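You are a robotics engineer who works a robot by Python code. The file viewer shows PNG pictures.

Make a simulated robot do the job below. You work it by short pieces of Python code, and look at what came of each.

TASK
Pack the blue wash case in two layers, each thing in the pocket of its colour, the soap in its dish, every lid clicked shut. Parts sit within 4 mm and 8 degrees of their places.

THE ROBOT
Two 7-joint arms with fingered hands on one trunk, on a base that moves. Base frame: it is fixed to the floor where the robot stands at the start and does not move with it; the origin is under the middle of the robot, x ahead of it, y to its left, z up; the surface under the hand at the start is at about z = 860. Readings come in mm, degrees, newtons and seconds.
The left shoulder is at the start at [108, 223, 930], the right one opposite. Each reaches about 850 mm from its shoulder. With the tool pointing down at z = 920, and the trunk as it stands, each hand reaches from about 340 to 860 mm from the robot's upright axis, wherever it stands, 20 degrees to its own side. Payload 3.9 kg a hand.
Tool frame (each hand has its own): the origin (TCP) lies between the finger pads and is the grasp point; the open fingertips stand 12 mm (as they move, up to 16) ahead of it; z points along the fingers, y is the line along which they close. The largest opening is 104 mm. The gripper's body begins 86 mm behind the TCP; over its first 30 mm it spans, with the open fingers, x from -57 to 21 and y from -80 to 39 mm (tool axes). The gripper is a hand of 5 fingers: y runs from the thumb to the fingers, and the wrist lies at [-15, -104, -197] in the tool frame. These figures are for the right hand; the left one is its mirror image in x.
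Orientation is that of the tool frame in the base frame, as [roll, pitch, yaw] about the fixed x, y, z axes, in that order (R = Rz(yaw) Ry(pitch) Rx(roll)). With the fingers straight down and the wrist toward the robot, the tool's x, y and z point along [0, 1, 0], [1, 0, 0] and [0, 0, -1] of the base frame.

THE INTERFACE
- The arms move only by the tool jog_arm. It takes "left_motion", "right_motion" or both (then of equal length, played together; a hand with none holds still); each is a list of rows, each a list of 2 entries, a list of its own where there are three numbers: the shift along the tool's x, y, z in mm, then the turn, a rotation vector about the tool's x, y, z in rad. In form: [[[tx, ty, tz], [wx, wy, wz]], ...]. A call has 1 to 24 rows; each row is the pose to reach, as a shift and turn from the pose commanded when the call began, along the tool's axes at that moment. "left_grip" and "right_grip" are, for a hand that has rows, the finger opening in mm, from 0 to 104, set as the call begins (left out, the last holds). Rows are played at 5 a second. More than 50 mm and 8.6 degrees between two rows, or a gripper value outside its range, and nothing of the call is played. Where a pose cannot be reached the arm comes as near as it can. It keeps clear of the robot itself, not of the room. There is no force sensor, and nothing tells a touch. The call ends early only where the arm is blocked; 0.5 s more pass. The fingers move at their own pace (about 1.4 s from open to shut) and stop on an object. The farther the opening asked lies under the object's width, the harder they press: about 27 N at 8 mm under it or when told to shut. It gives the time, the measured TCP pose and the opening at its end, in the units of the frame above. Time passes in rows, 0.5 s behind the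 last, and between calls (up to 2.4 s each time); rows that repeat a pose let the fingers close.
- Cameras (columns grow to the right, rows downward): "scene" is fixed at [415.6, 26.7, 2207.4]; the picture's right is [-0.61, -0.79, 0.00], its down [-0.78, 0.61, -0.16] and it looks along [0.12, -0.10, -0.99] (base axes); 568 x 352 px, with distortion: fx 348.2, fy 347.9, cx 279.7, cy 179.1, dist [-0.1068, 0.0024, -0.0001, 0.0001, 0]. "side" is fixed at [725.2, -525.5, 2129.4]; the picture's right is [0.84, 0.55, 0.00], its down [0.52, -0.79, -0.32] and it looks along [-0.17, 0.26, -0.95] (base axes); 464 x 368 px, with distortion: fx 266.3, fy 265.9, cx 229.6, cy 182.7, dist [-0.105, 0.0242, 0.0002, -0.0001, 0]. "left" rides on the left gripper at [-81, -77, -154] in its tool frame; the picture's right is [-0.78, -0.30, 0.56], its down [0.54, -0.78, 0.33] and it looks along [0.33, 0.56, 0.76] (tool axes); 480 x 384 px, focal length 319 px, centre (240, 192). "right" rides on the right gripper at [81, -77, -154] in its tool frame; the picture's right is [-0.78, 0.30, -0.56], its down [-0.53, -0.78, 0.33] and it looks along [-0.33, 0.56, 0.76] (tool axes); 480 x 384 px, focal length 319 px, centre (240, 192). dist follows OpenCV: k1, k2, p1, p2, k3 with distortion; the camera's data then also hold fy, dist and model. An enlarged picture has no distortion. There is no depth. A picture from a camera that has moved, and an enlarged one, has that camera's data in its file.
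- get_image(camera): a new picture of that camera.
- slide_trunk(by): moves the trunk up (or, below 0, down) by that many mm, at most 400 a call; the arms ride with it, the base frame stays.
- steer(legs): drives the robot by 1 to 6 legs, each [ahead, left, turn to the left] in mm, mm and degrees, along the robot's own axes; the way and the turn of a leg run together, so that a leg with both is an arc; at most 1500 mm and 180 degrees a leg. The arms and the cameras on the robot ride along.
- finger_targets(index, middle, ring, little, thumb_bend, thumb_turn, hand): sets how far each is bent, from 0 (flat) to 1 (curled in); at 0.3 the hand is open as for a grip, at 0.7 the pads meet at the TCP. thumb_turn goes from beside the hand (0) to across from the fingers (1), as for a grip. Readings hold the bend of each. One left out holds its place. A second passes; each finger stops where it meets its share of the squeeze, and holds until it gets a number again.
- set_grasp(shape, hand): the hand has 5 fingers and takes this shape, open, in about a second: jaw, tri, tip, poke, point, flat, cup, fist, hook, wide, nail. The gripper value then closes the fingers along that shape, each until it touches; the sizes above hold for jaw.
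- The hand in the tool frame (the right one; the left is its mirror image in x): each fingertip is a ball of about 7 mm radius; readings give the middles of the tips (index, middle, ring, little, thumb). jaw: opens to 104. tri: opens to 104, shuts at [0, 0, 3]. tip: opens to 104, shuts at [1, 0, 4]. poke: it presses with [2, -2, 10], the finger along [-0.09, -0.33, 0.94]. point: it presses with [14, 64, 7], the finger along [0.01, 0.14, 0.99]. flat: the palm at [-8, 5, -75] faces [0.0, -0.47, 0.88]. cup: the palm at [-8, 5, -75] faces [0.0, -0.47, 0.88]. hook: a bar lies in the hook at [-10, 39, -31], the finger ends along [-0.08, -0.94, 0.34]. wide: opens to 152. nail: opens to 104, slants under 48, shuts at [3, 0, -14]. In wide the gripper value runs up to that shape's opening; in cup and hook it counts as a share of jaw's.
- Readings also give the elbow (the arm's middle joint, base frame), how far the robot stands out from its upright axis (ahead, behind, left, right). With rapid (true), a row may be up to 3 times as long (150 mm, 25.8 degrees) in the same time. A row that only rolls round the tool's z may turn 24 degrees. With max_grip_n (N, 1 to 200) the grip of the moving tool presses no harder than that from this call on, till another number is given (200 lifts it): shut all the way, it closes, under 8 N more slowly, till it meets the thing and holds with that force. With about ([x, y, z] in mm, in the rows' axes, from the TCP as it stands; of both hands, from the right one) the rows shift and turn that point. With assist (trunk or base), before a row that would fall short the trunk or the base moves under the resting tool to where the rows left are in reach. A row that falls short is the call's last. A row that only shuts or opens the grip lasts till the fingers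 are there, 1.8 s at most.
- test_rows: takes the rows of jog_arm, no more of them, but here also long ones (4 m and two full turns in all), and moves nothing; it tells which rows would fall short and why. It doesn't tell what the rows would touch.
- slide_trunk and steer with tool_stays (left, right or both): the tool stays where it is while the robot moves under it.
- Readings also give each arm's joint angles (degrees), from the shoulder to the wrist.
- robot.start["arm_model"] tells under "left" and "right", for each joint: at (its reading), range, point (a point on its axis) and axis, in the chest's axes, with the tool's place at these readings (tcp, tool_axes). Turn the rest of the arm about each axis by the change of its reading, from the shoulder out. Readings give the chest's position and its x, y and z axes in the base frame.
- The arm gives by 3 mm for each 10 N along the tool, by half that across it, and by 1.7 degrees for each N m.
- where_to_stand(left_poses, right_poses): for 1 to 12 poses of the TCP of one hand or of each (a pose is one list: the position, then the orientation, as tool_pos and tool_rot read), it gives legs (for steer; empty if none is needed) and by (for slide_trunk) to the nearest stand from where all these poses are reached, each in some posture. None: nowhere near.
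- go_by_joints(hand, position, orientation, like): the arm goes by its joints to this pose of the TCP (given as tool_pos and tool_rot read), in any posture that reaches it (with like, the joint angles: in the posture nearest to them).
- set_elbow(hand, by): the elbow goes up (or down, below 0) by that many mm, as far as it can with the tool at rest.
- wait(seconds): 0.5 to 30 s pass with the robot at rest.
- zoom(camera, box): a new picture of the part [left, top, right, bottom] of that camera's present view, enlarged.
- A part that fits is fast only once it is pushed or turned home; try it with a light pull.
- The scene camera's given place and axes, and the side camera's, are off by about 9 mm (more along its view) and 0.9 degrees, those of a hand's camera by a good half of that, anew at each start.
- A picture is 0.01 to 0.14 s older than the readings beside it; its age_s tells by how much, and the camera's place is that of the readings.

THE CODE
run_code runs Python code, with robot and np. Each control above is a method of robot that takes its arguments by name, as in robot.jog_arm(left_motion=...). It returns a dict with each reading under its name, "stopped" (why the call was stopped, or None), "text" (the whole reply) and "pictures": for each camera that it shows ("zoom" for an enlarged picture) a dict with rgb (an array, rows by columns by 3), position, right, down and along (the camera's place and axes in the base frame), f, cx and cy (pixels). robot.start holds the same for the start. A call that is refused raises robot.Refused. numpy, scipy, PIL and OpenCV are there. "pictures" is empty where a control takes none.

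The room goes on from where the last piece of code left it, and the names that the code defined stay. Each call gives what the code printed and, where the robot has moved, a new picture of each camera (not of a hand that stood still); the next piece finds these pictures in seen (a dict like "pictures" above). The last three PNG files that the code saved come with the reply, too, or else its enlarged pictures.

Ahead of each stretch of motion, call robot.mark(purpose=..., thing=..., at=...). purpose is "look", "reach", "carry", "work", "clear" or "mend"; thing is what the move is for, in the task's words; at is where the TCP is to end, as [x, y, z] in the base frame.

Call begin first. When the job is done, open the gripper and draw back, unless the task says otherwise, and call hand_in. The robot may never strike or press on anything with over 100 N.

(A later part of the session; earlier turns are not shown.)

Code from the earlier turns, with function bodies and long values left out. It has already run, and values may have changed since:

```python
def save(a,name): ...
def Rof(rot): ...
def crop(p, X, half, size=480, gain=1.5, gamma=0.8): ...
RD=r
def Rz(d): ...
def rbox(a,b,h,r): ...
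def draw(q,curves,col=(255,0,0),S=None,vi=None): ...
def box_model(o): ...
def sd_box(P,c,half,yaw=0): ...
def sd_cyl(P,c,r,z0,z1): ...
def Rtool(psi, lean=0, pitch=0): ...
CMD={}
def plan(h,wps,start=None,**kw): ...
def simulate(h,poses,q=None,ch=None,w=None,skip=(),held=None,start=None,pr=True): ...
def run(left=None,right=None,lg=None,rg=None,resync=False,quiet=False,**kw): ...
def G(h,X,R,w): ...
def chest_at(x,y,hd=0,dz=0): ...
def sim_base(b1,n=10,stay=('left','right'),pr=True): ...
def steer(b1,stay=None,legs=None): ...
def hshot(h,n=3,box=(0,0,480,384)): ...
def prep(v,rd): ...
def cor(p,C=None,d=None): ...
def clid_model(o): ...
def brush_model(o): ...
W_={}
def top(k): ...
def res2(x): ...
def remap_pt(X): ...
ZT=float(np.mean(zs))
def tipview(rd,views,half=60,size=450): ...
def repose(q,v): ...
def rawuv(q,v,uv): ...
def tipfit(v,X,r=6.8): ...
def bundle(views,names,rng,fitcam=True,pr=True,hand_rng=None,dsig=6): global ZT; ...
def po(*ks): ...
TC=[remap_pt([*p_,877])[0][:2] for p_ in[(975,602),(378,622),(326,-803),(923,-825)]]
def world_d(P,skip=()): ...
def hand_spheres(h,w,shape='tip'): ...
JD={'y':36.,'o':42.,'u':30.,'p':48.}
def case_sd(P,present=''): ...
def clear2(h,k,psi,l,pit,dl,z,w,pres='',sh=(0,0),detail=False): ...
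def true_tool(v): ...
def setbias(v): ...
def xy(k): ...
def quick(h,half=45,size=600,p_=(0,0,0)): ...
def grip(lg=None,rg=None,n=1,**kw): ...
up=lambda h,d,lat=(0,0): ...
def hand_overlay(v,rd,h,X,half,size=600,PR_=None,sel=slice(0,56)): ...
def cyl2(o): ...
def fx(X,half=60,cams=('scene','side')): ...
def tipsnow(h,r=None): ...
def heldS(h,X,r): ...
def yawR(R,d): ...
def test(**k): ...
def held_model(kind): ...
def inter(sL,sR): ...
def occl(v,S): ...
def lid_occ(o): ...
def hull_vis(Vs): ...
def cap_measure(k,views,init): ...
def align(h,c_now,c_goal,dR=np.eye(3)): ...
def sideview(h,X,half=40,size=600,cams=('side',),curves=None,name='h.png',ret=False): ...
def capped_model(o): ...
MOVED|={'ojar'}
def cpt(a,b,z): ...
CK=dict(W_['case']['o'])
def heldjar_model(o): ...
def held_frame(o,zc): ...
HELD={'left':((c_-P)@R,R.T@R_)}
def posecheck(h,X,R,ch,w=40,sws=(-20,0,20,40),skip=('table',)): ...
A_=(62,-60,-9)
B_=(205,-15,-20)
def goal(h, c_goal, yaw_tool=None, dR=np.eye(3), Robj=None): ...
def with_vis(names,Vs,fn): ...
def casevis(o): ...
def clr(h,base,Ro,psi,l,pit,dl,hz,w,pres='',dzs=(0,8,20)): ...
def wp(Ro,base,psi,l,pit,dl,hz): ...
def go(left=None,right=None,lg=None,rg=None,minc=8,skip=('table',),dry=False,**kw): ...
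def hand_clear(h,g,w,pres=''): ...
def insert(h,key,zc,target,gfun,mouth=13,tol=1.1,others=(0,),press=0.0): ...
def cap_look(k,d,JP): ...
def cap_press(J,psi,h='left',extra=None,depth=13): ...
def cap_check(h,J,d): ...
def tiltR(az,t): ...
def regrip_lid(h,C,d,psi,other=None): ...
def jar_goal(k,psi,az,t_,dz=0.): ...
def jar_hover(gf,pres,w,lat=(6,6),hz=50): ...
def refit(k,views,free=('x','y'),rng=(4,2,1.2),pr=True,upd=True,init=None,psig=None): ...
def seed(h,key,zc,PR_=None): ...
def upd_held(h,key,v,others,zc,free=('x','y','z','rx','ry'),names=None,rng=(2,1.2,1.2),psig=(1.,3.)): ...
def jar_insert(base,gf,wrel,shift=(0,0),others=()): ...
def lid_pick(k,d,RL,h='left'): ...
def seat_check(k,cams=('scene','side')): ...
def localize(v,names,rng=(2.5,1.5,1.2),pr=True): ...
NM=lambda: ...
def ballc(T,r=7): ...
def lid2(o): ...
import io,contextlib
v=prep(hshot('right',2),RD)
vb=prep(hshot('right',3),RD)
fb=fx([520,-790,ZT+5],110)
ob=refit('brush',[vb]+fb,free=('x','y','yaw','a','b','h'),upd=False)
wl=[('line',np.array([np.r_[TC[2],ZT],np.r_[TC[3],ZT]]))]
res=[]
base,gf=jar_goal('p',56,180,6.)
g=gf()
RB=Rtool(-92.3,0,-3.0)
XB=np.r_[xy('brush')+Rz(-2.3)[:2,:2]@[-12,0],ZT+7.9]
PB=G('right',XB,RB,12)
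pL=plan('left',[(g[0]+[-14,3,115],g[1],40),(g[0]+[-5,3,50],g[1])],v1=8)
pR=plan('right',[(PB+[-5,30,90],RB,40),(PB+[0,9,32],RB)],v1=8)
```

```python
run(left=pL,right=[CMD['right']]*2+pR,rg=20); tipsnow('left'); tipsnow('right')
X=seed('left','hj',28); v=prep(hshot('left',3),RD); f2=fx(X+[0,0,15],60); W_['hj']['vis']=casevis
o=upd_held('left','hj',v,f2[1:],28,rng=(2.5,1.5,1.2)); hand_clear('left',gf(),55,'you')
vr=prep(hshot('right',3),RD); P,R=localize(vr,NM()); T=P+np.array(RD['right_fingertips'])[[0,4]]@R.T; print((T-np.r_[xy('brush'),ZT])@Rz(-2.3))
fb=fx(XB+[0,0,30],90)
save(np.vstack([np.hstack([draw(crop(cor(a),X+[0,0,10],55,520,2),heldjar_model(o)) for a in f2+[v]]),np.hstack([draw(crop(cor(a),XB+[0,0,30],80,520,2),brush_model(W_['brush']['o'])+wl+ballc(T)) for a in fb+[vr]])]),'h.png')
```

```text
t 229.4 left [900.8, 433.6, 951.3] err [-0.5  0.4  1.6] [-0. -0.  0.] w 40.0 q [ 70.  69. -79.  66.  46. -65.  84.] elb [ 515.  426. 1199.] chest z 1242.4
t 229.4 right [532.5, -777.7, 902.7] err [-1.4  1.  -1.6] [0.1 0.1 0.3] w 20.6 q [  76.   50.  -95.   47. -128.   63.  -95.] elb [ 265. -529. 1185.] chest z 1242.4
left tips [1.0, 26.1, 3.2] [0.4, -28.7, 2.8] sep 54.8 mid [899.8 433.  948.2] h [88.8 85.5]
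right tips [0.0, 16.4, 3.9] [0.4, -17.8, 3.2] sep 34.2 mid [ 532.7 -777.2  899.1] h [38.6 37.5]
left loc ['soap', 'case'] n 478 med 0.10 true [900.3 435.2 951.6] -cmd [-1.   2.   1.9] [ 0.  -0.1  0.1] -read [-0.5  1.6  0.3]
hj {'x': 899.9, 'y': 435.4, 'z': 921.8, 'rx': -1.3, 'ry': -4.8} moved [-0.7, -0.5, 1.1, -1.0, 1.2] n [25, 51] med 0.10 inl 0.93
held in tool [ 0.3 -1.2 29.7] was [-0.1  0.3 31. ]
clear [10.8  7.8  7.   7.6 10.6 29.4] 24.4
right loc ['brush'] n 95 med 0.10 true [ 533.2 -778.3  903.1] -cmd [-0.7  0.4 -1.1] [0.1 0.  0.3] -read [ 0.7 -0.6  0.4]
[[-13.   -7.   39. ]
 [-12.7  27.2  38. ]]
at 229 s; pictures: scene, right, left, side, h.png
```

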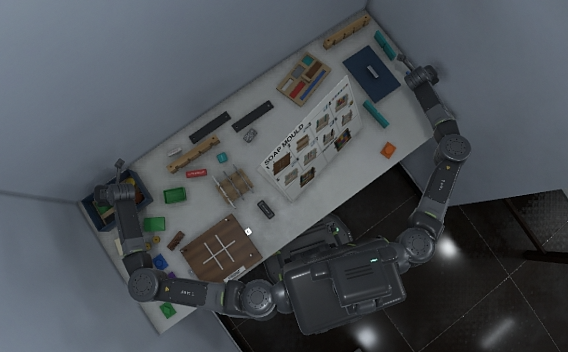

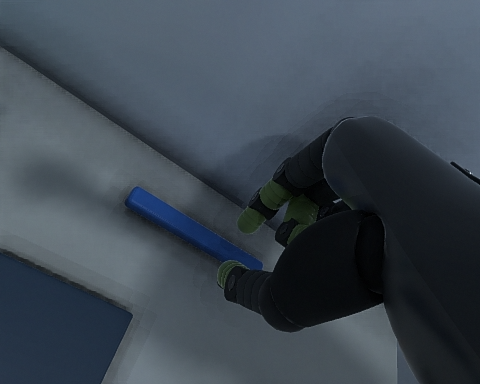

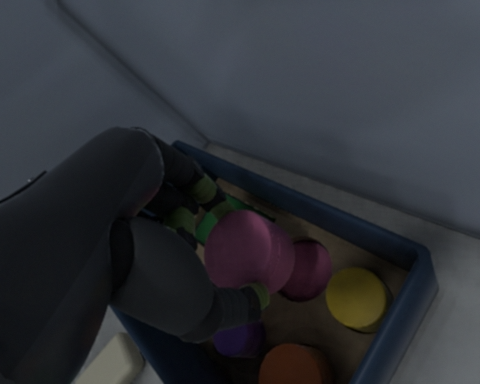

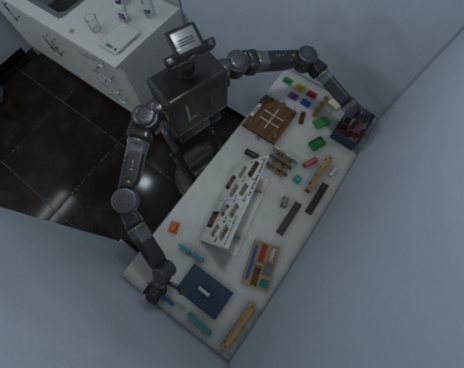

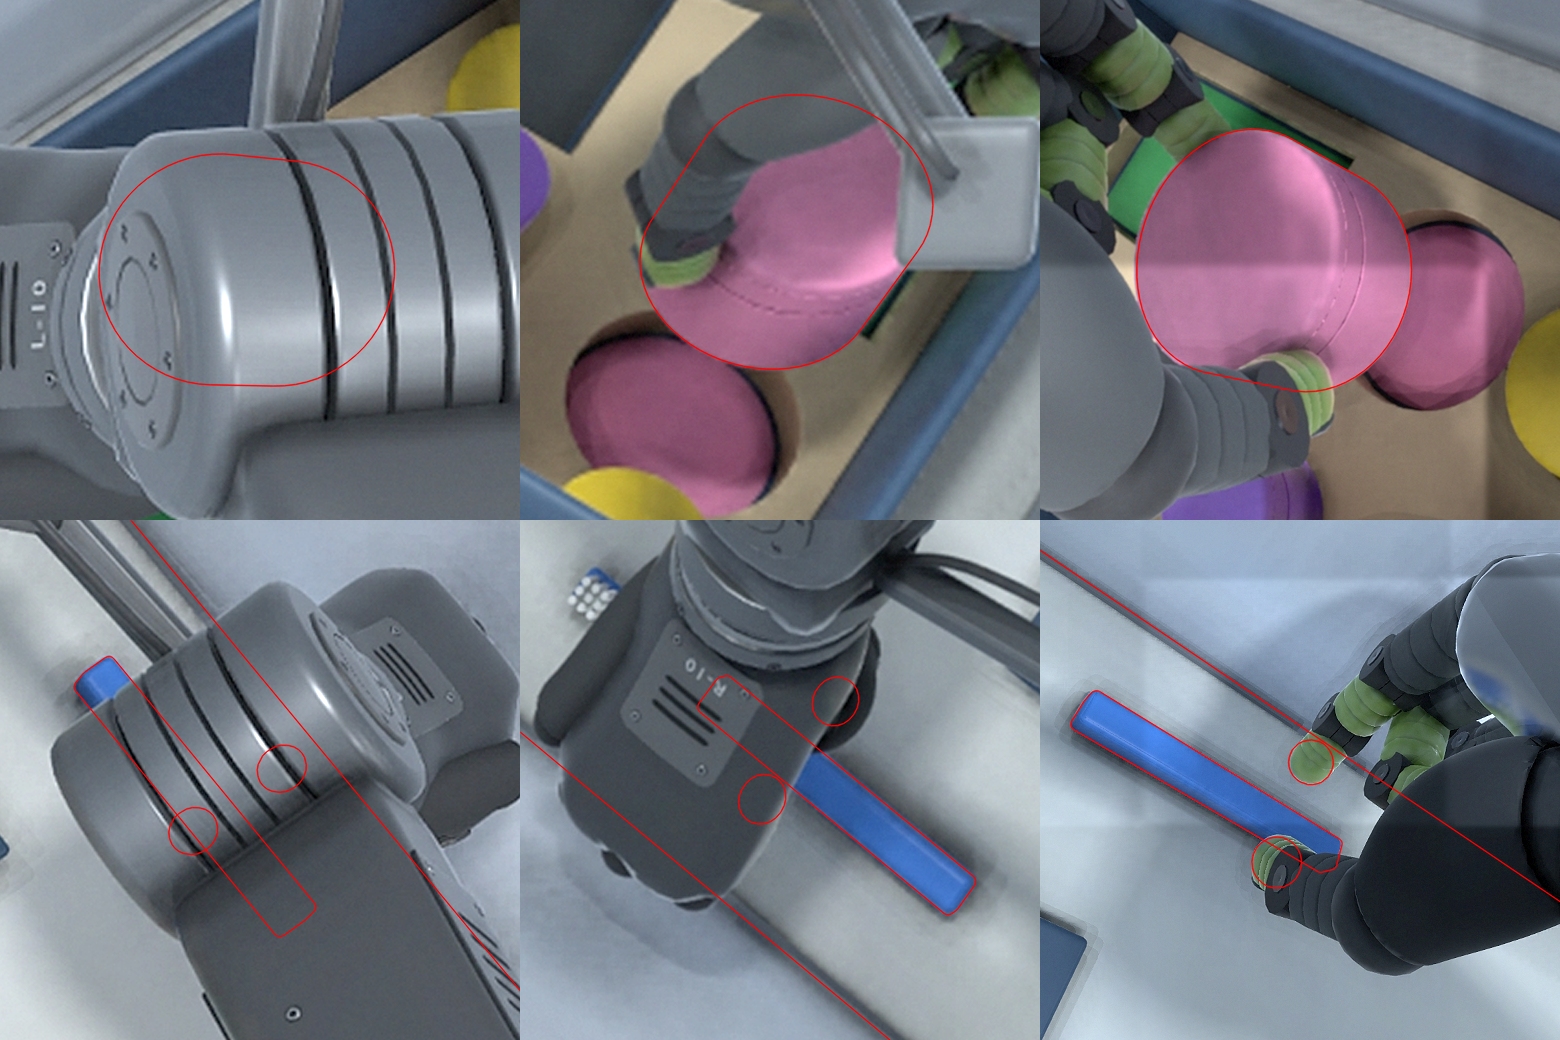

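```python
setbias(vr); PBg=G('right',XB+[0,1.2,0],RB,12)
g=gf()
run(left=plan('left',[(g[0]+[0,0,25],g[1],10),(g[0]+[0,0,13],g[1])],v0=10,v1=4,acc=5,vmax=14),right=plan('right',[(PBg+[0,0,14],RB,8),(PBg,RB)],v0=10,v1=4,acc=4,vmax=12))
X=seed('left','hj',28); v=prep(hshot('left',2),RD); f2=fx(X+[0,0,10],60)
o=upd_held('left','hj',v,f2[1:],28,free=('x','y','z')); off=held_frame(o,28)[0]-base; print('off',off)
vr=prep(hshot('right',3),RD); P,R=localize(vr,NM()); T=P+np.array(RD['right_fingertips'])[[0,4]]@R.T; print((T-np.r_[xy('brush'),ZT])@Rz(-2.3))
save(np.hstack([draw(crop(cor(a),X+[0,0,10],55,520,2),heldjar_model(o)) for a in f2[1:]+[v]]+[draw(crop(cor(vr),XB+[0,0,8],55,520,2),brush_model(W_['brush']['o'])+wl+ballc(T))]),'h.png')
```

```text
t 230.7 left [905.9, 429.3, 911.5] err [-1.1 -1.3 -0. ] [-0.2 -0.  -0.1] w 40.0 q [ 66.  66. -80.  63.  43. -61.  88.] elb [ 523.  416. 1181.] chest z 1242.4
t 230.7 right [533.9, -785.1, 873.2] err [0.  1.4 0.9] [-0.  -0.1 -0.3] w 20.6 q [  73.   46.  -95.   39. -127.   58.  -96.] elb [ 277. -517. 1170.] chest z 1242.4
left loc ['case'] n 313 med 0.04 true [906.3 430.4 912. ] -cmd [-0.7 -0.3  0.4] [-0.2  0.  -0.1] -read [0.4 1.1 0.5]
hj {'x': 905.8, 'y': 430.0, 'z': 882.9} moved [-0.2, -0.6, 0.7] n [17, 52] med 0.10 inl 0.80
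held in tool [ 0.  -1.7 29. ] was [ 0.3 -1.2 29.7]
off [-0.9 -0.9 14.2]
right loc ['brush'] n 89 med 0.10 true [ 534.  -786.1  873.5] -cmd [0.1 0.4 1.2] [-0.1 -0.2 -0.2] -read [ 0.1 -1.   0.3]
[[-12.  -14.8   9.4]
 [-11.5  19.4   8.3]]
at 231 s; pictures: scene, right, left, side, h.png
```

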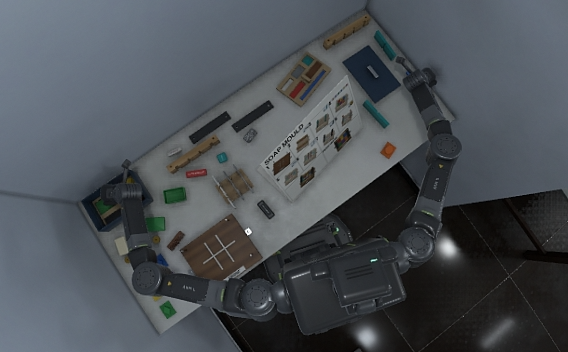

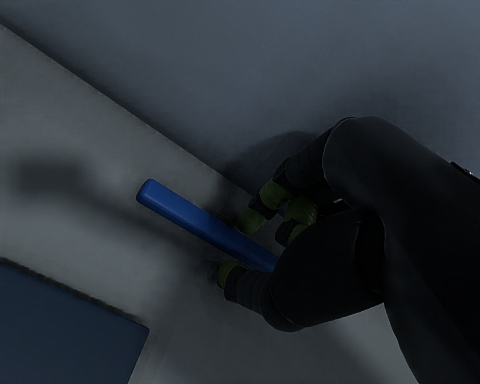

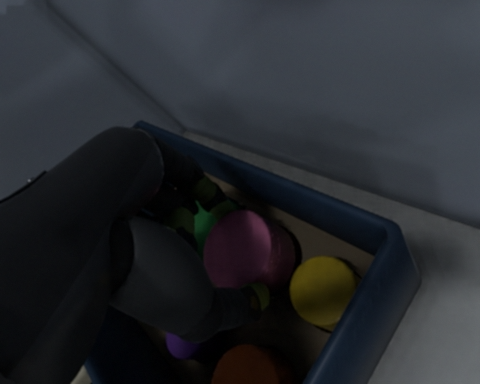

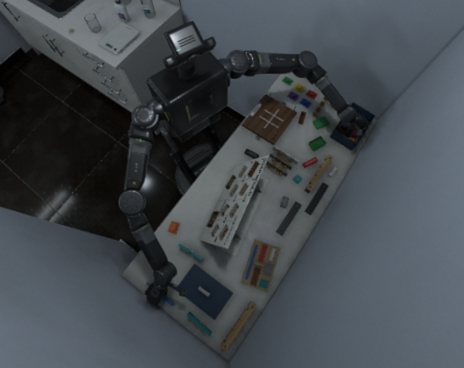

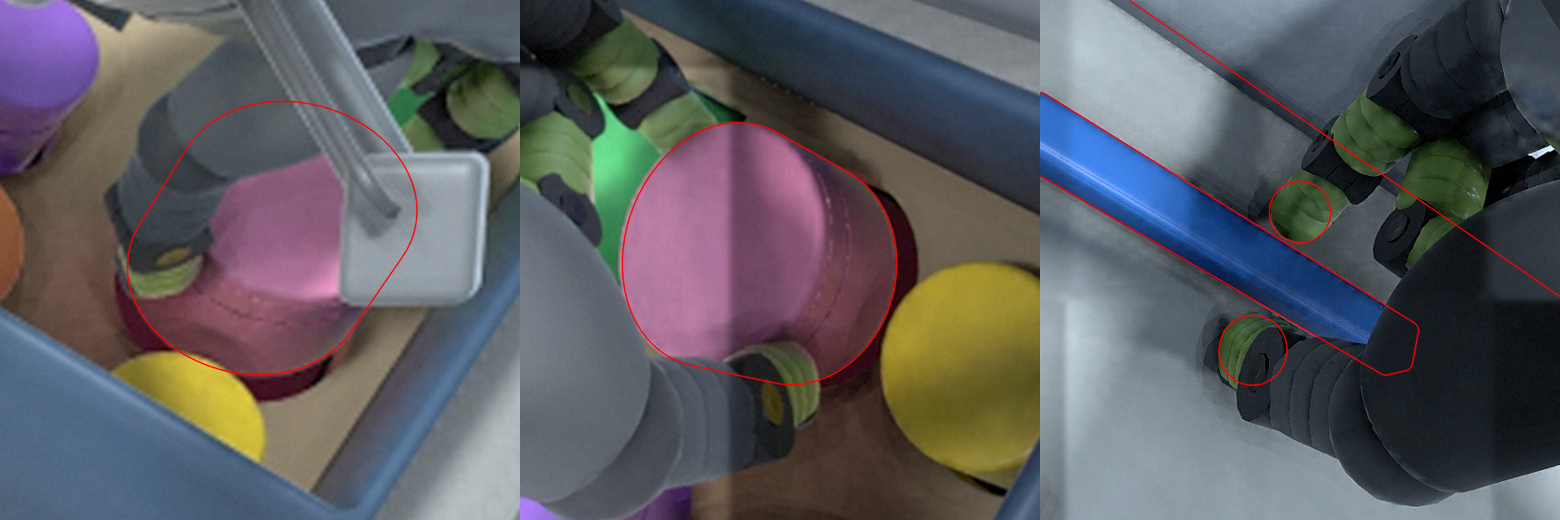

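```python
g=gf(); RB2=Rtool(-92.3,0,-0.8); PB2=G('right',XB+[0,1.0,-0.3],RB2,12)
run(left=[(g[0]+[0,0,z_],g[1]) for z_ in(11.5,8,4,1.5,0)],right=[(PB2,RB2)]); tipsnow('right')
if RD['left_tool_pos'][2]-CMD['left'][0][2]>3: sideview('left',base+[0,0,20],45,600); raise RuntimeError('high')
robot.mark(purpose='clear',thing='pink jar',at=(CMD['left'][0]+[0,0,100]).tolist())
run(left=[CMD['left']]*2,lg=55,right=[CMD['right']]*2,rg=0,max_grip_n=12); tipsnow('left'); tipsnow('right')
v=prep(hshot('left',2),RD); W_['capd']['o'].update(x=base[0],y=base[1],z=ZT+5,d=48,H=31.4)
with_vis(NM(),[capped_model(W_['capd']['o'])[0][1]],lambda:localize(v,NM()))
vr=prep(hshot('right',2),RD); ob=refit('brush',[vr],free=('x','y','yaw'),upd=False)
save(np.hstack([draw(crop(cor(a),base+[0,0,20],50,520,2.3),capped_model(W_['capd']['o'])) for a in fx(base+[0,0,20],55)[1:]+[v]]+[draw(crop(cor(vr),XB+[0,0,8],55,520,2),brush_model(ob))]),'h.png')
```

```text
t 232.3 left [907.3, 430.6, 897.2] err [ 0.2 -0.6 -0.6] [ 0.2 -0.1 -0.1] w 39.7 q [ 64.  64. -80.  61.  42. -59.  90.] elb [ 522.  408. 1175.] chest z 1242.4
t 232.3 right [533.4, -785.6, 873.0] err [-0.5  1.2  1. ] [ 0.1 -0.2 -0.4] w 20.6 q [  73.   46.  -94.   36. -124.   58. -100.] elb [ 285. -518. 1168.] chest z 1242.4
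right tips [0.0, 16.4, 3.9] [0.4, -17.8, 3.2] sep 34.2 mid [ 533.6 -785.   869.4] h [8.2 8.5]
t 234.0 left [907.3, 430.2, 897.3] err [ 0.2 -1.  -0.5] [ 0.2 -0.2  0. ] w 55.9 q [ 64.  64. -80.  61.  42. -59.  90.] elb [ 522.  408. 1175.] chest z 1242.4
t 234.0 right [534.0, -785.9, 873.7] err [0.1 0.9 1.7] [ 0.1 -0.2 -0.4] w 10.8 q [  73.   46.  -94.   36. -124.   58. -100.] elb [ 285. -518. 1168.] chest z 1242.4
left tips [-0.6, 34.3, 4.2] [-0.2, -35.4, 2.7] sep 69.7 mid [907.7 429.6 893.9] h [35.5 30.1]
right tips [2.0, 9.8, 4.1] [0.0, -12.4, 1.9] sep 22.4 mid [ 535.1 -784.7  870.7] h [ 8.7 10.6]
left loc ['case'] n 251 med 0.01 true [907.4 431.2 897.9] -cmd [0.2 0.  0.1] [ 0.2 -0.2 -0.1] -read [0.1 1.  0.6]
brush {'x': 546.7, 'y': -784.8, 'yaw': -0.6} moved [0.9, 3.6, 1.6] n [57] med 0.36 inl 0.60
at 234 s; pictures: scene, right, left, side, h.png
```

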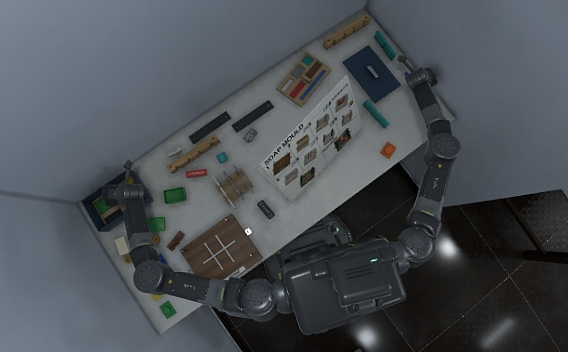

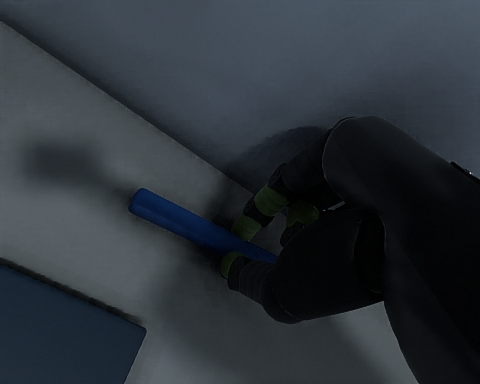

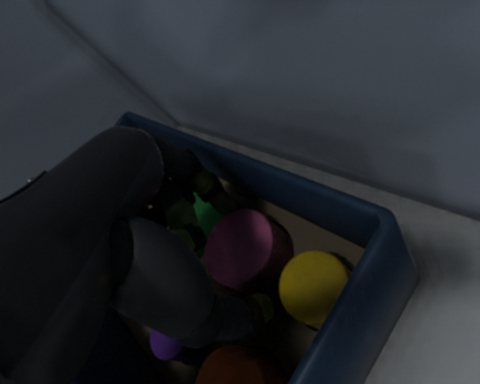

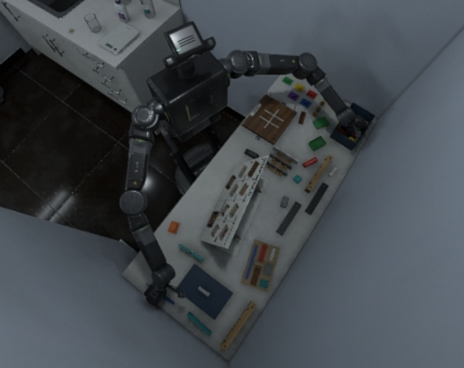

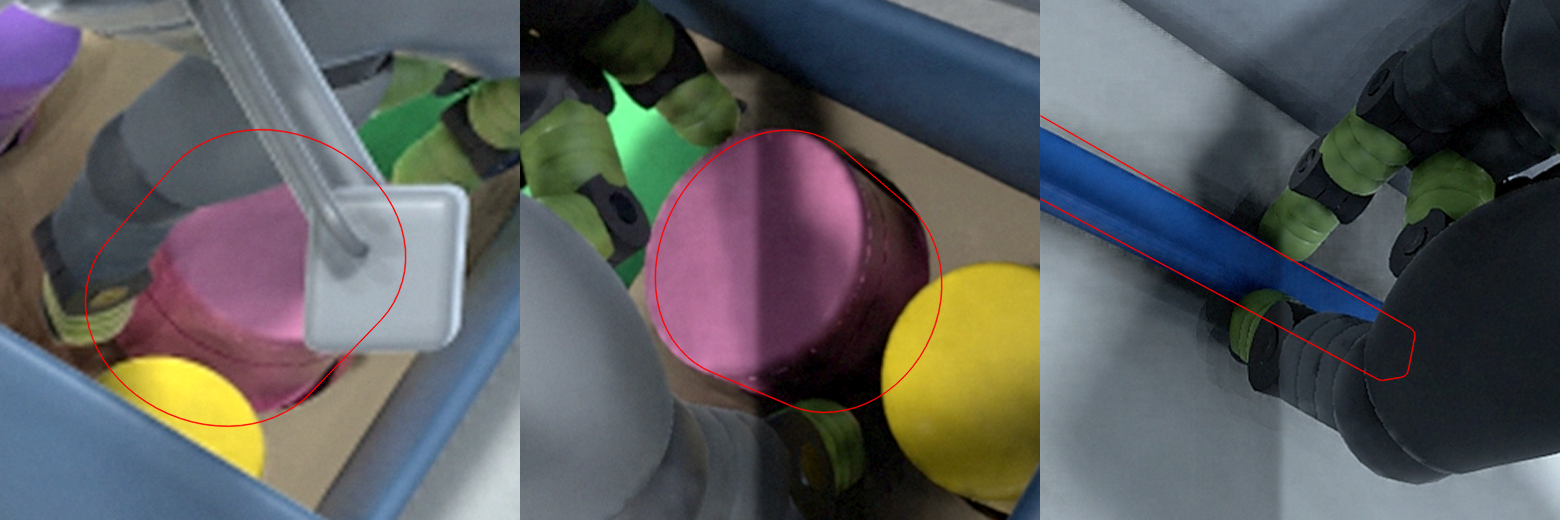

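```python
P,R=np.array(RD['right_tool_pos']),Rof(RD['right_tool_rot']); HELD['right']=((np.r_[ob['x'],ob['y'],ZT]-P)@R,R.T@Rz(ob['yaw'])); MOVED.add('brush')
pL=plan('left',[up('left',25,(0,0))+(10,),up('left',120,(-8,0))+(40,),(np.array([780,320,1020.]),Rtool(10,0,-1.2))],v0=5,acc=7)
pR=plan('right',[up('right',12,(0,1))+(6,),up('right',35,(0,15))],v0=3,v1=6,acc=3,vmax=10)
go(left=pL,right=pR,minc=3); tipsnow('right')
ims=seat_check('p'); refit('case',fx(cpt(0,0,40),150),free=('x','y','yaw'),upd=False,rng=(2,1.2))
W_['hb']['o'].update(a=104,b=12.2,h=10.4,r=2,zc=5); X=seed('right','hb',5); vr=prep(hshot('right',3),RD); fb=fx(X,90)
o=upd_held('right','hb',vr,fb,5,free=('x','y','z','ry','yaw'),rng=(4,2,1.2),psig=(3,8))
save(np.vstack([np.hstack(ims+[np.zeros((450,450,3),np.uint8)]),np.hstack([draw(crop(cor(a),X,90,450,2),W_['hb']['mod'](o)) for a in fb+[vr]])]),'h.png')
```

```text
left rows 14 ikerr 0.2 jm 35 q [ 73.  90. -77. 109.  56. -62.  58.] elb [ 424.  491. 1240.] | hand-caseF 7@0, hand-caseR 30@0, hand-wallB 43@0, hand-caseN 46@0, arm-wallL 75@13
right rows 6 ikerr 0.0 jm 33 q [  77.   51.  -94.   47. -126.   64.  -96.] elb [ 265. -530. 1188.] | hand-wallR 8@0, arm-wallR 98@0, hand-teal2 122@0, hand-teal1 142@0, arm-teal1 144@0
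t 237.3 left [779.4, 319.1, 1018.8] err [-0.6 -0.9 -1.2] [ 0.2 -0.2 -0. ] w 55.2 q [ 70.  90. -75. 109.  56. -62.  59.] elb [ 423.  493. 1242.] chest z 1243.0
t 237.3 right [533.7, -770.9, 907.6] err [-0.2  0.9  0.6] [ 0.1 -0.2 -0.4] w 11.3 q [  77.   51.  -94.   47. -126.   64.  -96.] elb [ 262. -531. 1189.] chest z 1243.0
right tips [2.0, 9.8, 4.1] [1.5, -12.6, 1.3] sep 22.6 mid [ 535.5 -769.6  904.9] h [42.6 45.1]
capd {'x': 908.9, 'y': 432.6, 'H': 31.5} moved [-0.7, 1.9, -0.1] n [49, 51] med 0.14 inl 0.98
case {'x': 880.6, 'y': 459.9, 'yaw': -3.4} moved [0.1, 0.0, 0.0] n [675, 698] med 0.10 inl 0.94
hb {'x': 547.4, 'y': -770.5, 'z': 895.1, 'ry': -1.3, 'yaw': 0.6} moved [0.9, -0.9, -0.2, -1.3, 1.2] n [65, 78] med 0.10 inl 0.97
held in tool [13.6 -1.  12.9] was [12.6 -1.9 12.7]
at 237 s; pictures: scene, right, left, side, h.png
```

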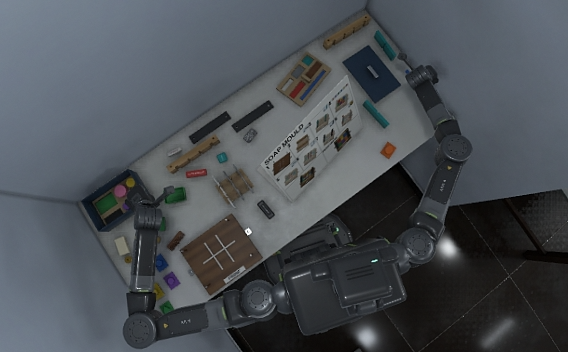

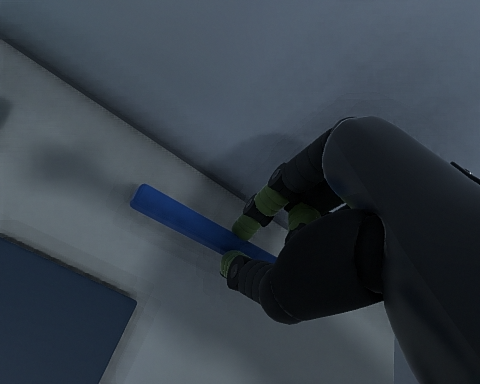

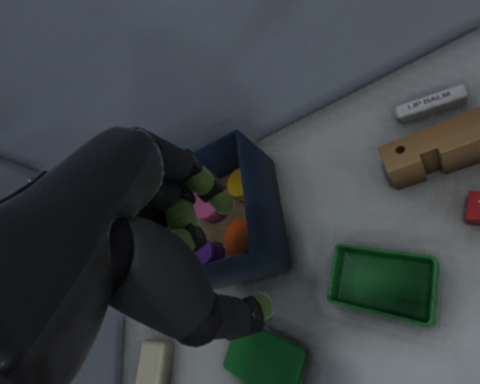

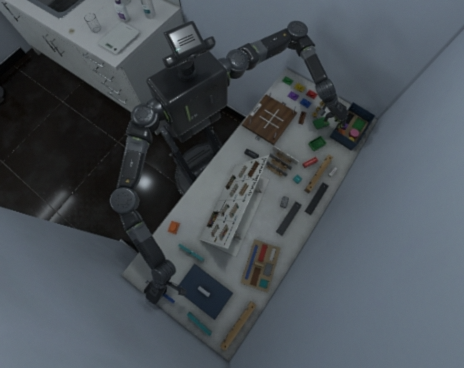

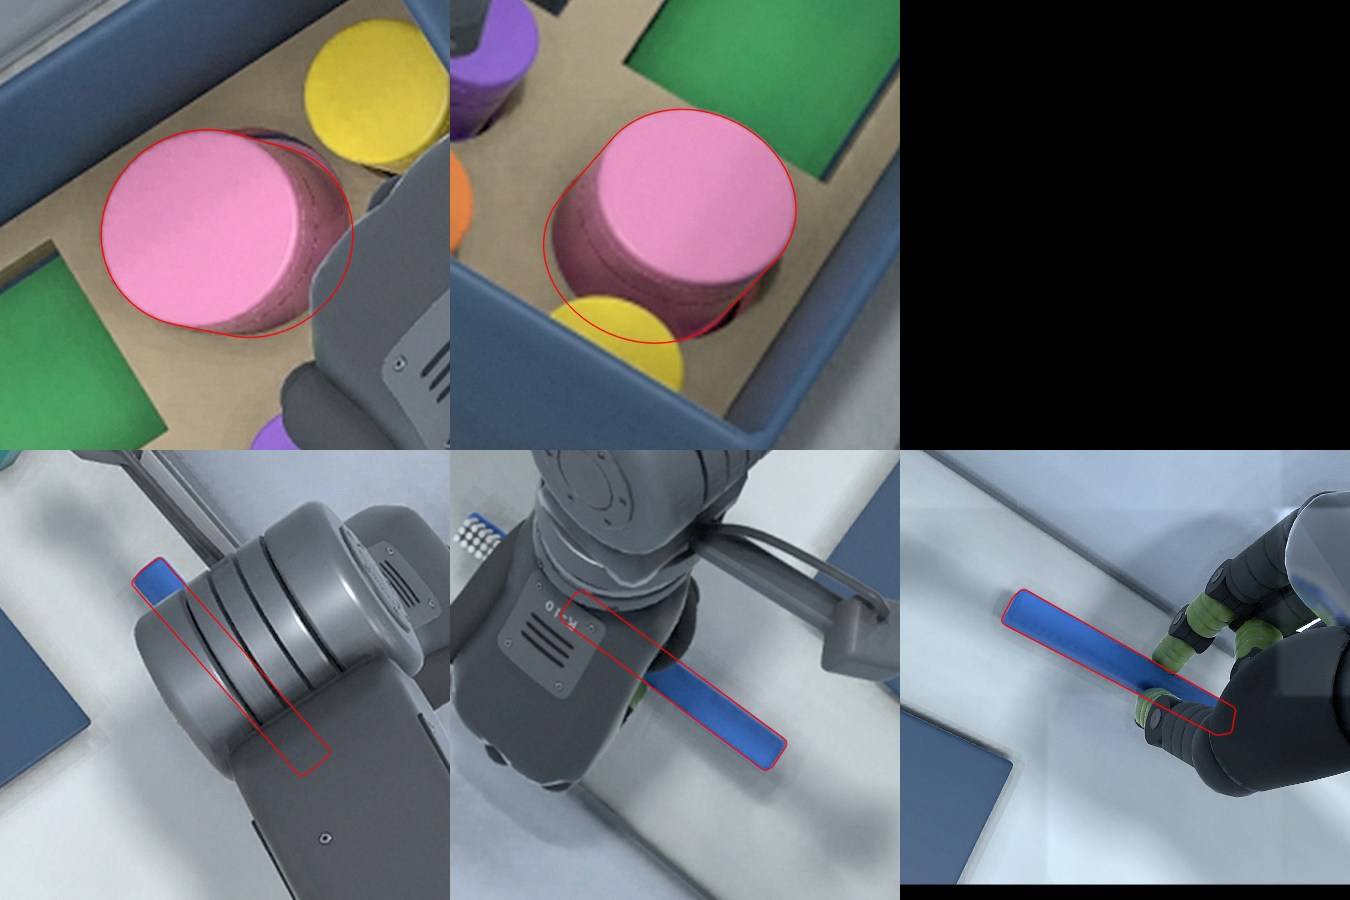

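```python
cA=chest_at(*A_); cB=chest_at(*B_)
for Xd in([490,30],[480,50],[510,40]):
  for ps in(40,55,65):
    print(Xd,ps,'R',posecheck('right',np.r_[Xd,ZT+8],Rtool(ps,0,-1.2),cA,24,sws=(-20,0,20)),'  L',posecheck('left',np.r_[Xd,ZT+8],Rtool(ps-180,0,-1.2),cB,24,sws=(-20,0,20)))
print(CK)
```

```text
[490, 30] 40 R board   37 |  20/81   26/81   22/81    L board   31 |  24/58   24/77   23/81 
[490, 30] 55 R board   30 |  11/61   23/61   24/62    L board   34 |  19/53   19/69   19/69 
[490, 30] 65 R board   23 |  -5/47    3/47   11/47    L board   37 |  16/54   16/65   16/65 
[480, 50] 40 R plate2  55 |  19/92   23/92   18/92    L board   53 |  21/56   21/70   21/70 
[480, 50] 55 R board   51 |  14/70   25/70   21/70    L mould   53 |  17/53   17/63   17/63 
[480, 50] 65 R board   42 |  -2/54    7/54   16/54    L mould   50 |  14/51   14/62   14/62 
[510, 40] 40 R plate2  27 |  22/65   24/65   19/65    L board   38 |  27/60   27/80   24/81 
[510, 40] 55 R plate2  23 |   7/44   18/44   21/44    L plate2  35 |  22/54   22/68   22/68 
[510, 40] 65 R board   14 |  -9/29   -2/29    1/29    L plate2  32 |  19/54   19/63   19/63 
{'x': 880.4936489740741, 'y': 459.87896640674796, 'yaw': -3.422352018097636, 'zi': 894.7059749704565, 'zr': 958.7742896387574, 'zl': 917.0, 'zf': 884.0, 'A': 131.5573033859718, 'B': 206.0, 'BL': 201.5224599862935, 'AO': 141.5424312831139, 'BO': 221.59968128537108, 'ga': 27.682374043945018, 'gb': 55.55450751678748, 'gw': 56.9669386195445, 'gl': 84.98775129145702, 'ka': -36.14669939585335, 'kb': 55.60491013024518, 'kw': 32.895334845645294, 'kl': 80.96034949011552, 'pa': 30.75725372078657, 'pb': -27.41349190441182, 'pd': 51.07365400867222, 'ua': -34.170480364885684, 'ub': -18.36773206329462, 'ud': 33.00075944849442, 'oa': -31.075495677731997, 'ob': -69.32551845282997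, 'od': 44.91398906546632, 'ya': 33.794288667900375, 'yb': -78.30177610458124, 'yd': 39.26956043705978, 'z0': 878.7121805145878, 'hi': 14.77238960406829, 'hr': 79.56905003034721, 'z': np.float64(861.0608581734688)}
at 237 s; pictures: none, as the robot has not moved
```

```python
def walls_sd(P):
    c=CK; A2=c['A']/2;B2=106;L2=c['BL']/2; D=[]
    for s_ in(1,-1): D+= [sd_box(P,[s_*(A2+2.5),0,40],[2.5,111,40]),sd_box(P,[0,s_*(B2+2.5),40],[70.8,2.5,40]),sd_box(P,[0,s_*(L2+3),20],[A2,3,20])]
    for k in 'youp': D.append(sd_cyl(P,np.array([c[k+'a'],c[k+'b']]),JD[k]/2,0,37))
    return np.min(D,0)
def boxplace(pk,dims,r,t,az,psi,l,pit,dl,hz,wg,wr,da=0,extra=None):
    # returns clearance gripping / released (hand shifted away from the wall), base centre in case frame, depth of both bottom edges
    Ro=tiltR(az,t); R=Ro@Rtool(psi,l,pit); out=[]
    V=rbox(dims[1],dims[0],dims[2],r)@Ro.T
    S=hand_spheres('left',wg); mid=(S[0,:3]+S[13,:3])/2; rel=Ro@(Rz(psi)@[0,dl,hz])+(S[:,:3]-mid)@R.T
    zb=max(15+.8-(rel[:,2]-S[:,3]).min(),5.3-V[:,2].min())
    low=V[V[:,2]+zb<15.5]; s=np.cos(np.radians(az))
    # put the far-from-wall extent of the part that is inside the pocket 1.2 mm from the pocket's side
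    a0=CK[pk+'a']+s*(CK[pk+'w']/2-1.2)-s*(s*low[:,0]).max()+da
    base=np.array([a0,CK[pk+'b'],zb]); sdf=walls_sd if extra is None else (lambda P:np.minimum(walls_sd(P),extra(P)))
    c1=(sdf(base+rel)-S[:,3]); S2=hand_spheres('left',wr); rel2=Ro@(Rz(psi)@[0,dl,hz])+(S2[:,:3]-mid)@R.T+Ro@[s*(wr-wg)/2*.6,0,0]
    c2=(sdf(base+rel2)-S2[:,3])
    return c1.min(),c2.min(),int(c2.argmin()),base,15-(V[:,2].min()+zb)
res=[]
for t in(10,14,18,22):
  for pit in(-1.2,3):
    for l in(-16,-8,0):
      for dl in(-16,-8,0):
        c1,c2,i,b_,dp=boxplace('k',(77,27.8,21),4,t,0,0,l,pit,dl,15,24,35)
        res.append((round(c2,1),round(c1,1),i,t,pit,l,dl,b_.round(1).tolist(),round(dp,1)))
for t in(10,14,18,22):
    for r_ in sorted([r for r in res if r[3]==t],reverse=True)[:5]: print([float(x) if not isinstance(x,list) else x for x in r_])
```

```text
[-2.2, -1.7, 17.0, 10.0, 3.0, 0.0, -8.0, [-35.3, 55.6, 13.0], 3.7]
[-2.2, -1.7, 17.0, 10.0, 3.0, 0.0, -16.0, [-35.3, 55.6, 13.0], 3.7]
[-2.3, -1.8, 17.0, 10.0, 3.0, -8.0, 0.0, [-35.3, 55.6, 13.0], 3.7]
[-2.3, -1.8, 17.0, 10.0, 3.0, -8.0, -8.0, [-35.3, 55.6, 13.0], 3.7]
[-2.3, -1.8, 17.0, 10.0, 3.0, -8.0, -16.0, [-35.3, 55.6, 13.0], 3.7]
[0.7, 2.3, 17.0, 14.0, 3.0, 0.0, -8.0, [-35.4, 55.6, 14.5], 2.9]
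[0.7, 2.3, 17.0, 14.0, 3.0, 0.0, -16.0, [-35.4, 55.6, 14.5], 2.9]
[0.6, 2.2, 17.0, 14.0, 3.0, -8.0, 0.0, [-35.4, 55.6, 14.5], 3.0]
[0.6, 2.2, 17.0, 14.0, 3.0, -8.0, -8.0, [-35.4, 55.6, 14.5], 3.0]
[0.6, 2.2, 17.0, 14.0, 3.0, -8.0, -16.0, [-35.4, 55.6, 14.5], 3.0]
[4.7, 6.1, 17.0, 18.0, 3.0, 0.0, -16.0, [-34.6, 55.6, 16.1], 2.2]
[4.5, 6.0, 17.0, 18.0, 3.0, -8.0, -8.0, [-34.6, 55.6, 16.1], 2.2]
[4.5, 6.0, 17.0, 18.0, 3.0, -8.0, -16.0, [-34.6, 55.6, 16.1], 2.2]
[4.3, 5.7, 17.0, 18.0, 3.0, -16.0, 0.0, [-34.6, 55.6, 16.1], 2.2]
[4.3, 5.7, 17.0, 18.0, 3.0, -16.0, -8.0, [-34.6, 55.6, 16.1], 2.2]
[8.1, 9.4, 17.0, 22.0, 3.0, 0.0, -16.0, [-34.4, 55.6, 17.7], 1.3]
[7.9, 9.3, 17.0, 22.0, 3.0, -8.0, -8.0, [-34.4, 55.6, 17.7], 1.3]
[7.9, 9.3, 17.0, 22.0, 3.0, -8.0, -16.0, [-34.4, 55.6, 17.7], 1.3]
[7.6, 9.0, 17.0, 22.0, 3.0, -16.0, 0.0, [-34.4, 55.6, 17.7], 1.3]
[7.6, 9.0, 17.0, 22.0, 3.0, -16.0, -8.0, [-34.4, 55.6, 17.7], 1.3]
at 237 s; pictures: none, as the robot has not moved
```

```python
for t,pit in((20,-1.2),(22,-1.2),(20,1.)):
    print(t,pit,boxplace('k',(77,27.8,21),4,t,0,0,-6,pit,-8,15.5,24,35))
Rk=Rz(CK['yaw'])@tiltR(0,21)@Rtool(0,-6,-1.2); Xk=cpt(-29,47.6,31)
for b in[B_,(250,0,-20),(250,40,-20),(270,20,-25),(260,40,-10)]:
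    print(b,posecheck('left',Xk,Rk,chest_at(*b),30,sws=(-30,-15,0,20)))
print('dish')
res=[]
deo_sd=lambda P:sd_box(P,[CK['ka'],CK['kb'],15.5],[14,38.5,10.5])
for t in(8,12,16,20):
  for pit in(-1.2,-4):
    for l in(-12,-6,0):
      for dl in(-12,-6,0):
       for hz in(20,28):
        c1,c2,i,b_,dp=boxplace('g',(81,53,31),2,t,180,0,l,pit,dl,hz,48,59,extra=deo_sd)
        res.append((round(c2,1),round(c1,1),i,t,pit,l,dl,hz,b_.round(1).tolist(),round(dp,1)))
for t in(8,12,16,20):
  for hz in(20,28):
    for r_ in sorted([r for r in res if r[3]==t and r[7]==hz],reverse=True)[:2]: print([float(x) if not isinstance(x,list) else x for x in r_])
```

```text
20 -1.2 (np.float64(4.812804820555112), np.float64(3.2390310935753313), 17, array([-35.3,  55.6,  15.1]), np.float64(3.539598337442989))
22 -1.2 (np.float64(6.403821746857044), np.float64(4.858359519054172), 17, array([-35.3,  55.6,  15.9]), np.float64(3.088658765516623))
20 1.0 (np.float64(5.960880658826905), np.float64(4.46396644873678), 17, array([-35.3,  55.6,  15.8]), np.float64(2.843402723012911))
(205, -15, -20) caseN    3 |  13/63   13/63   13/63   13/63 
(250, 0, -20) caseN    3 |  40/63   46/64   49/63   44/63 
(250, 40, -20) caseN    3 |  38/63   44/63   52/57   42/58 
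(270, 20, -25) caseN    3 |  37/63   44/63   52/63   59/63 
(260, 40, -10) caseN    3 |  40/63   46/63   50/63   38/63 
dish
[-3.4, -2.3, 14.0, 8.0, -1.2, 0.0, -6.0, 20.0, [26.9, 55.6, 8.7], 9.7]
[-3.4, -2.3, 14.0, 8.0, -1.2, 0.0, -12.0, 20.0, [26.9, 55.6, 8.7], 9.7]
[-0.5, -1.1, 4.0, 8.0, -1.2, 0.0, 0.0, 28.0, [26.9, 55.6, 8.7], 9.7]
[-0.5, -1.1, 4.0, 8.0, -1.2, 0.0, -6.0, 28.0, [26.9, 55.6, 8.7], 9.7]
[-5.0, 1.0, 14.0, 12.0, -4.0, -6.0, 0.0, 20.0, [26.7, 55.6, 11.6], 8.5]
[-5.0, 1.0, 14.0, 12.0, -4.0, -6.0, -6.0, 20.0, [26.7, 55.6, 11.6], 8.5]
[-2.4, 2.7, 13.0, 12.0, -1.2, 0.0, 0.0, 28.0, [26.7, 55.6, 10.4], 9.7]
[-2.4, 2.7, 13.0, 12.0, -1.2, 0.0, -6.0, 28.0, [26.7, 55.6, 10.4], 9.7]
[-6.2, -0.5, 14.0, 16.0, -4.0, 0.0, 0.0, 20.0, [26.4, 55.6, 14.1], 7.7]
[-6.2, -0.5, 14.0, 16.0, -4.0, 0.0, -6.0, 20.0, [26.4, 55.6, 14.1], 7.7]
[-4.5, 3.3, 13.0, 16.0, -1.2, 0.0, 0.0, 28.0, [26.4, 55.6, 12.1], 9.7]
[-4.5, 3.3, 13.0, 16.0, -1.2, 0.0, -6.0, 28.0, [26.4, 55.6, 12.1], 9.7]
[-7.2, -2.1, 14.0, 20.0, -4.0, -12.0, 0.0, 20.0, [26.0, 55.6, 16.6], 6.9]
[-7.2, -2.1, 14.0, 20.0, -4.0, -12.0, -6.0, 20.0, [26.0, 55.6, 16.6], 6.9]
[-5.9, 0.1, 13.0, 20.0, -4.0, 0.0, 0.0, 28.0, [26.0, 55.6, 13.8], 9.7]
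[-5.9, 0.1, 13.0, 20.0, -4.0, 0.0, -6.0, 28.0, [26.0, 55.6, 13.8], 9.7]
at 237 s; pictures: none, as the robot has not moved
```

```python
RDL=Rtool(W_['deo']['o']['yaw']-90,-6,-1.2); XD=np.r_[xy('deo')+Rz(W_['deo']['o']['yaw']-90)[:2,:2]@[0,-8],ZT+15.5]; PDL=G('left',XD,RDL,28)
robot.mark(purpose='reach',thing='deodorant',at=PDL.tolist())
pL=plan('left',[(np.array([725,190,1015.]),Rtool(-50,0,-1.2))],v0=10)
pR=plan('right',[up('right',60,(-15,25))+(30,),(np.array([455,-665,1000.]),Rtool(-65,0,-1.2))],v0=8)
go(left=pL,right=pR,lg=40)
out,ch=sim_base(A_,stay=())
steer(A_)
pL=plan('left',[(PDL+[0,40,100],RDL,50),(PDL+[0,0,35],RDL)],v1=8)
go(left=pL,dry=True)
```

```text
left rows 11 ikerr 0.1 jm 31 q [ 70.  87. -75. 112.  91. -48.  -7.] elb [ 440.  482. 1234.] | arm-wallL 73@3, hand-caseR 74@0, hand-caseN 74@0, hand-plateW 114@10, hand-bar1 114@4
right rows 9 ikerr 0.2 jm 34 q [  86.   82.  -94.  102. -129.   69. -105.] elb [  96. -556. 1237.] | hand-wallR 24@0, arm-wallR 115@0, hand-teal1 123@8, hand-teal2 130@0, hand-board 149@5
t 240.5 left [724.6, 188.8, 1012.9] err [-0.4 -1.2 -2.1] [0.4 0.  0.1] w 41.2 q [ 68.  86. -73. 112.  90. -48.  -6.] elb [ 442.  483. 1234.] chest z 1244.0
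t 240.5 right [455.5, -664.3, 1000.4] err [0.5 0.7 0.4] [-0.3  0.5  0.2] w 11.3 q [  85.   81.  -93.  102. -130.   69. -105.] elb [  98. -554. 1238.] chest z 1244.0
left q [ 68.  86. -73. 112.  90. -48.  -6.] err 0.0 jm 32 (np.float64(73.82324685427061), 'hand-pin1') [ 537.  238. 1016.]
right q [  85.   81.  -93.  102. -130.   69. -105.] err 0.0 jm 34 (np.float64(110.01513456896336), 'hand-wallR') [ 432. -652. 1004.]
base [64.1, -60.8, -8.8] stopped None chest [35.7, -56.1, 1244.4] out [494.0, 329.0, 612.0, 607.0] L [536.1, 238.9, 1015.6] R [430.6, -651.2, 1000.2]
left rows 11 ikerr 0.1 jm 29 q [ 62.  56. -79. 109.  87. -47. -36.] elb [ 327.  388. 1154.] | hand-board 41@10, hand-pin1 45@3, hand-bbase 69@10, hand-plate2 72@10, hand-mould 81@9
NOT RUN []
at 242 s; pictures: scene, right, left, side
```

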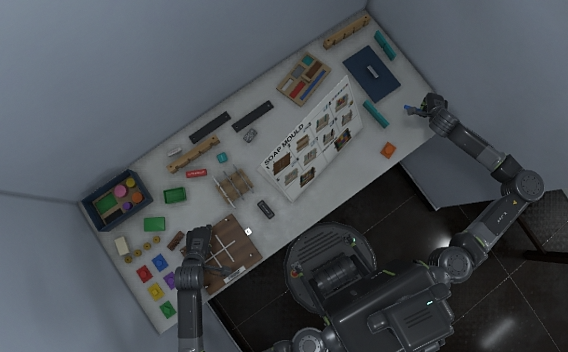

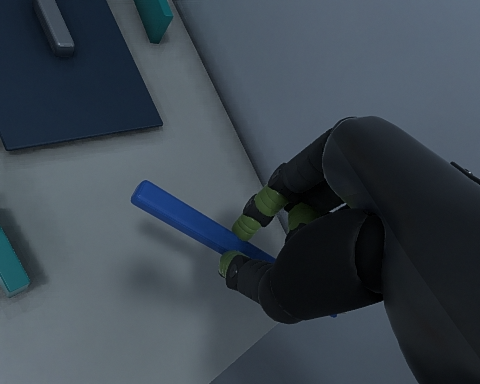

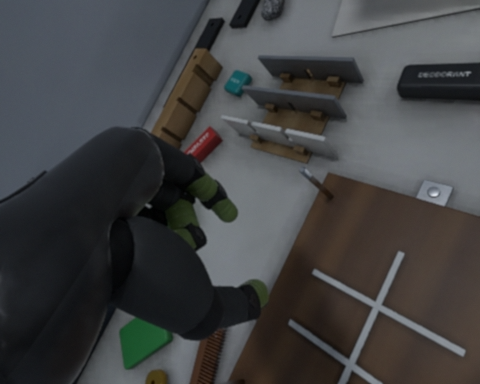

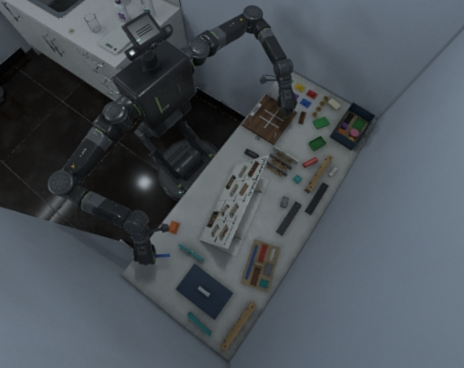

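```python
go(left=pL); tipsnow('left'); tipsnow('right')
v=prep(hshot('left',3),RD); localize(v,NM()); setbias(v); f2=fx(np.r_[xy('deo'),ZT+10],70)
od=refit('deo',[v]+f2,free=('x','y','yaw'))
X=seed('right','hb',5); vr=prep(hshot('right',3),RD); fb=fx(X,110)
o=upd_held('right','hb',vr,fb,5,free=('x','y','z','rx','ry','yaw'),rng=(6,4,2,1.2),psig=(4,15))
save(np.vstack([np.hstack([draw(crop(cor(a),np.r_[xy('deo'),ZT+10],70,500,2),box_model(od)) for a in f2+[v]]),np.hstack([draw(crop(cor(a),X,110,500,2),W_['hb']['mod'](o)) for a in fb+[vr]])]),'h.png')
```

```text
left rows 11 ikerr 0.1 jm 29 q [ 62.  56. -79. 109.  87. -47. -36.] elb [ 327.  388. 1154.] | hand-board 41@10, hand-pin1 45@3, hand-bbase 69@10, hand-plate2 72@10, hand-mould 81@9
t 245.5 left [496.9, 25.0, 913.3] err [ 0.8 -0.7 -1.5] [-0.3  0.1  0.1] w 41.2 q [ 62.  56. -79. 109.  87. -47. -36.] elb [ 327.  387. 1154.] chest z 1242.7
left tips [-0.7, 27.2, 4.3] [0.7, -28.0, 2.8] sep 55.2 mid [497.3  25.3 909.8] h [48.6 48.8]
right tips [2.0, 9.8, 4.1] [1.5, -12.6, 1.3] sep 22.6 mid [ 432.  -648.8  997.3] h [135.  137.4]
left loc ['deo', 'floss', 'tray', 'clid'] n 209 med 0.40 true [498.2  24.8 912.8] -cmd [ 2.1 -0.8 -2.1] [-0.2 -0.   0.1] -read [ 1.3 -0.2 -0.5]
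deo {'x': 504.9, 'y': 25.7, 'yaw': 1.9} moved [0.5, -0.2, -0.1] n [76, 17, 35] med 0.19 inl 0.68
right loc ['clid'] n 203 med 0.08 true [ 432.  -650.8 1000.2] -cmd [ 1.4  0.4 -0. ] [0.  0.1 0.1] -read [0.6 0.1 0.2]
hb {'x': 442.8, 'y': -642.0, 'z': 987.7, 'rx': -0.1, 'ry': -2.1, 'yaw': 37.4} moved [0.4, 0.2, 0.5, -0.3, -1.1, -1.8] n [3, 69, 79] med 0.09 inl 0.95
held in tool [14.2 -0.9 12.4] was [13.6 -1.  12.9]
at 246 s; pictures: scene, left, side, h.png
```

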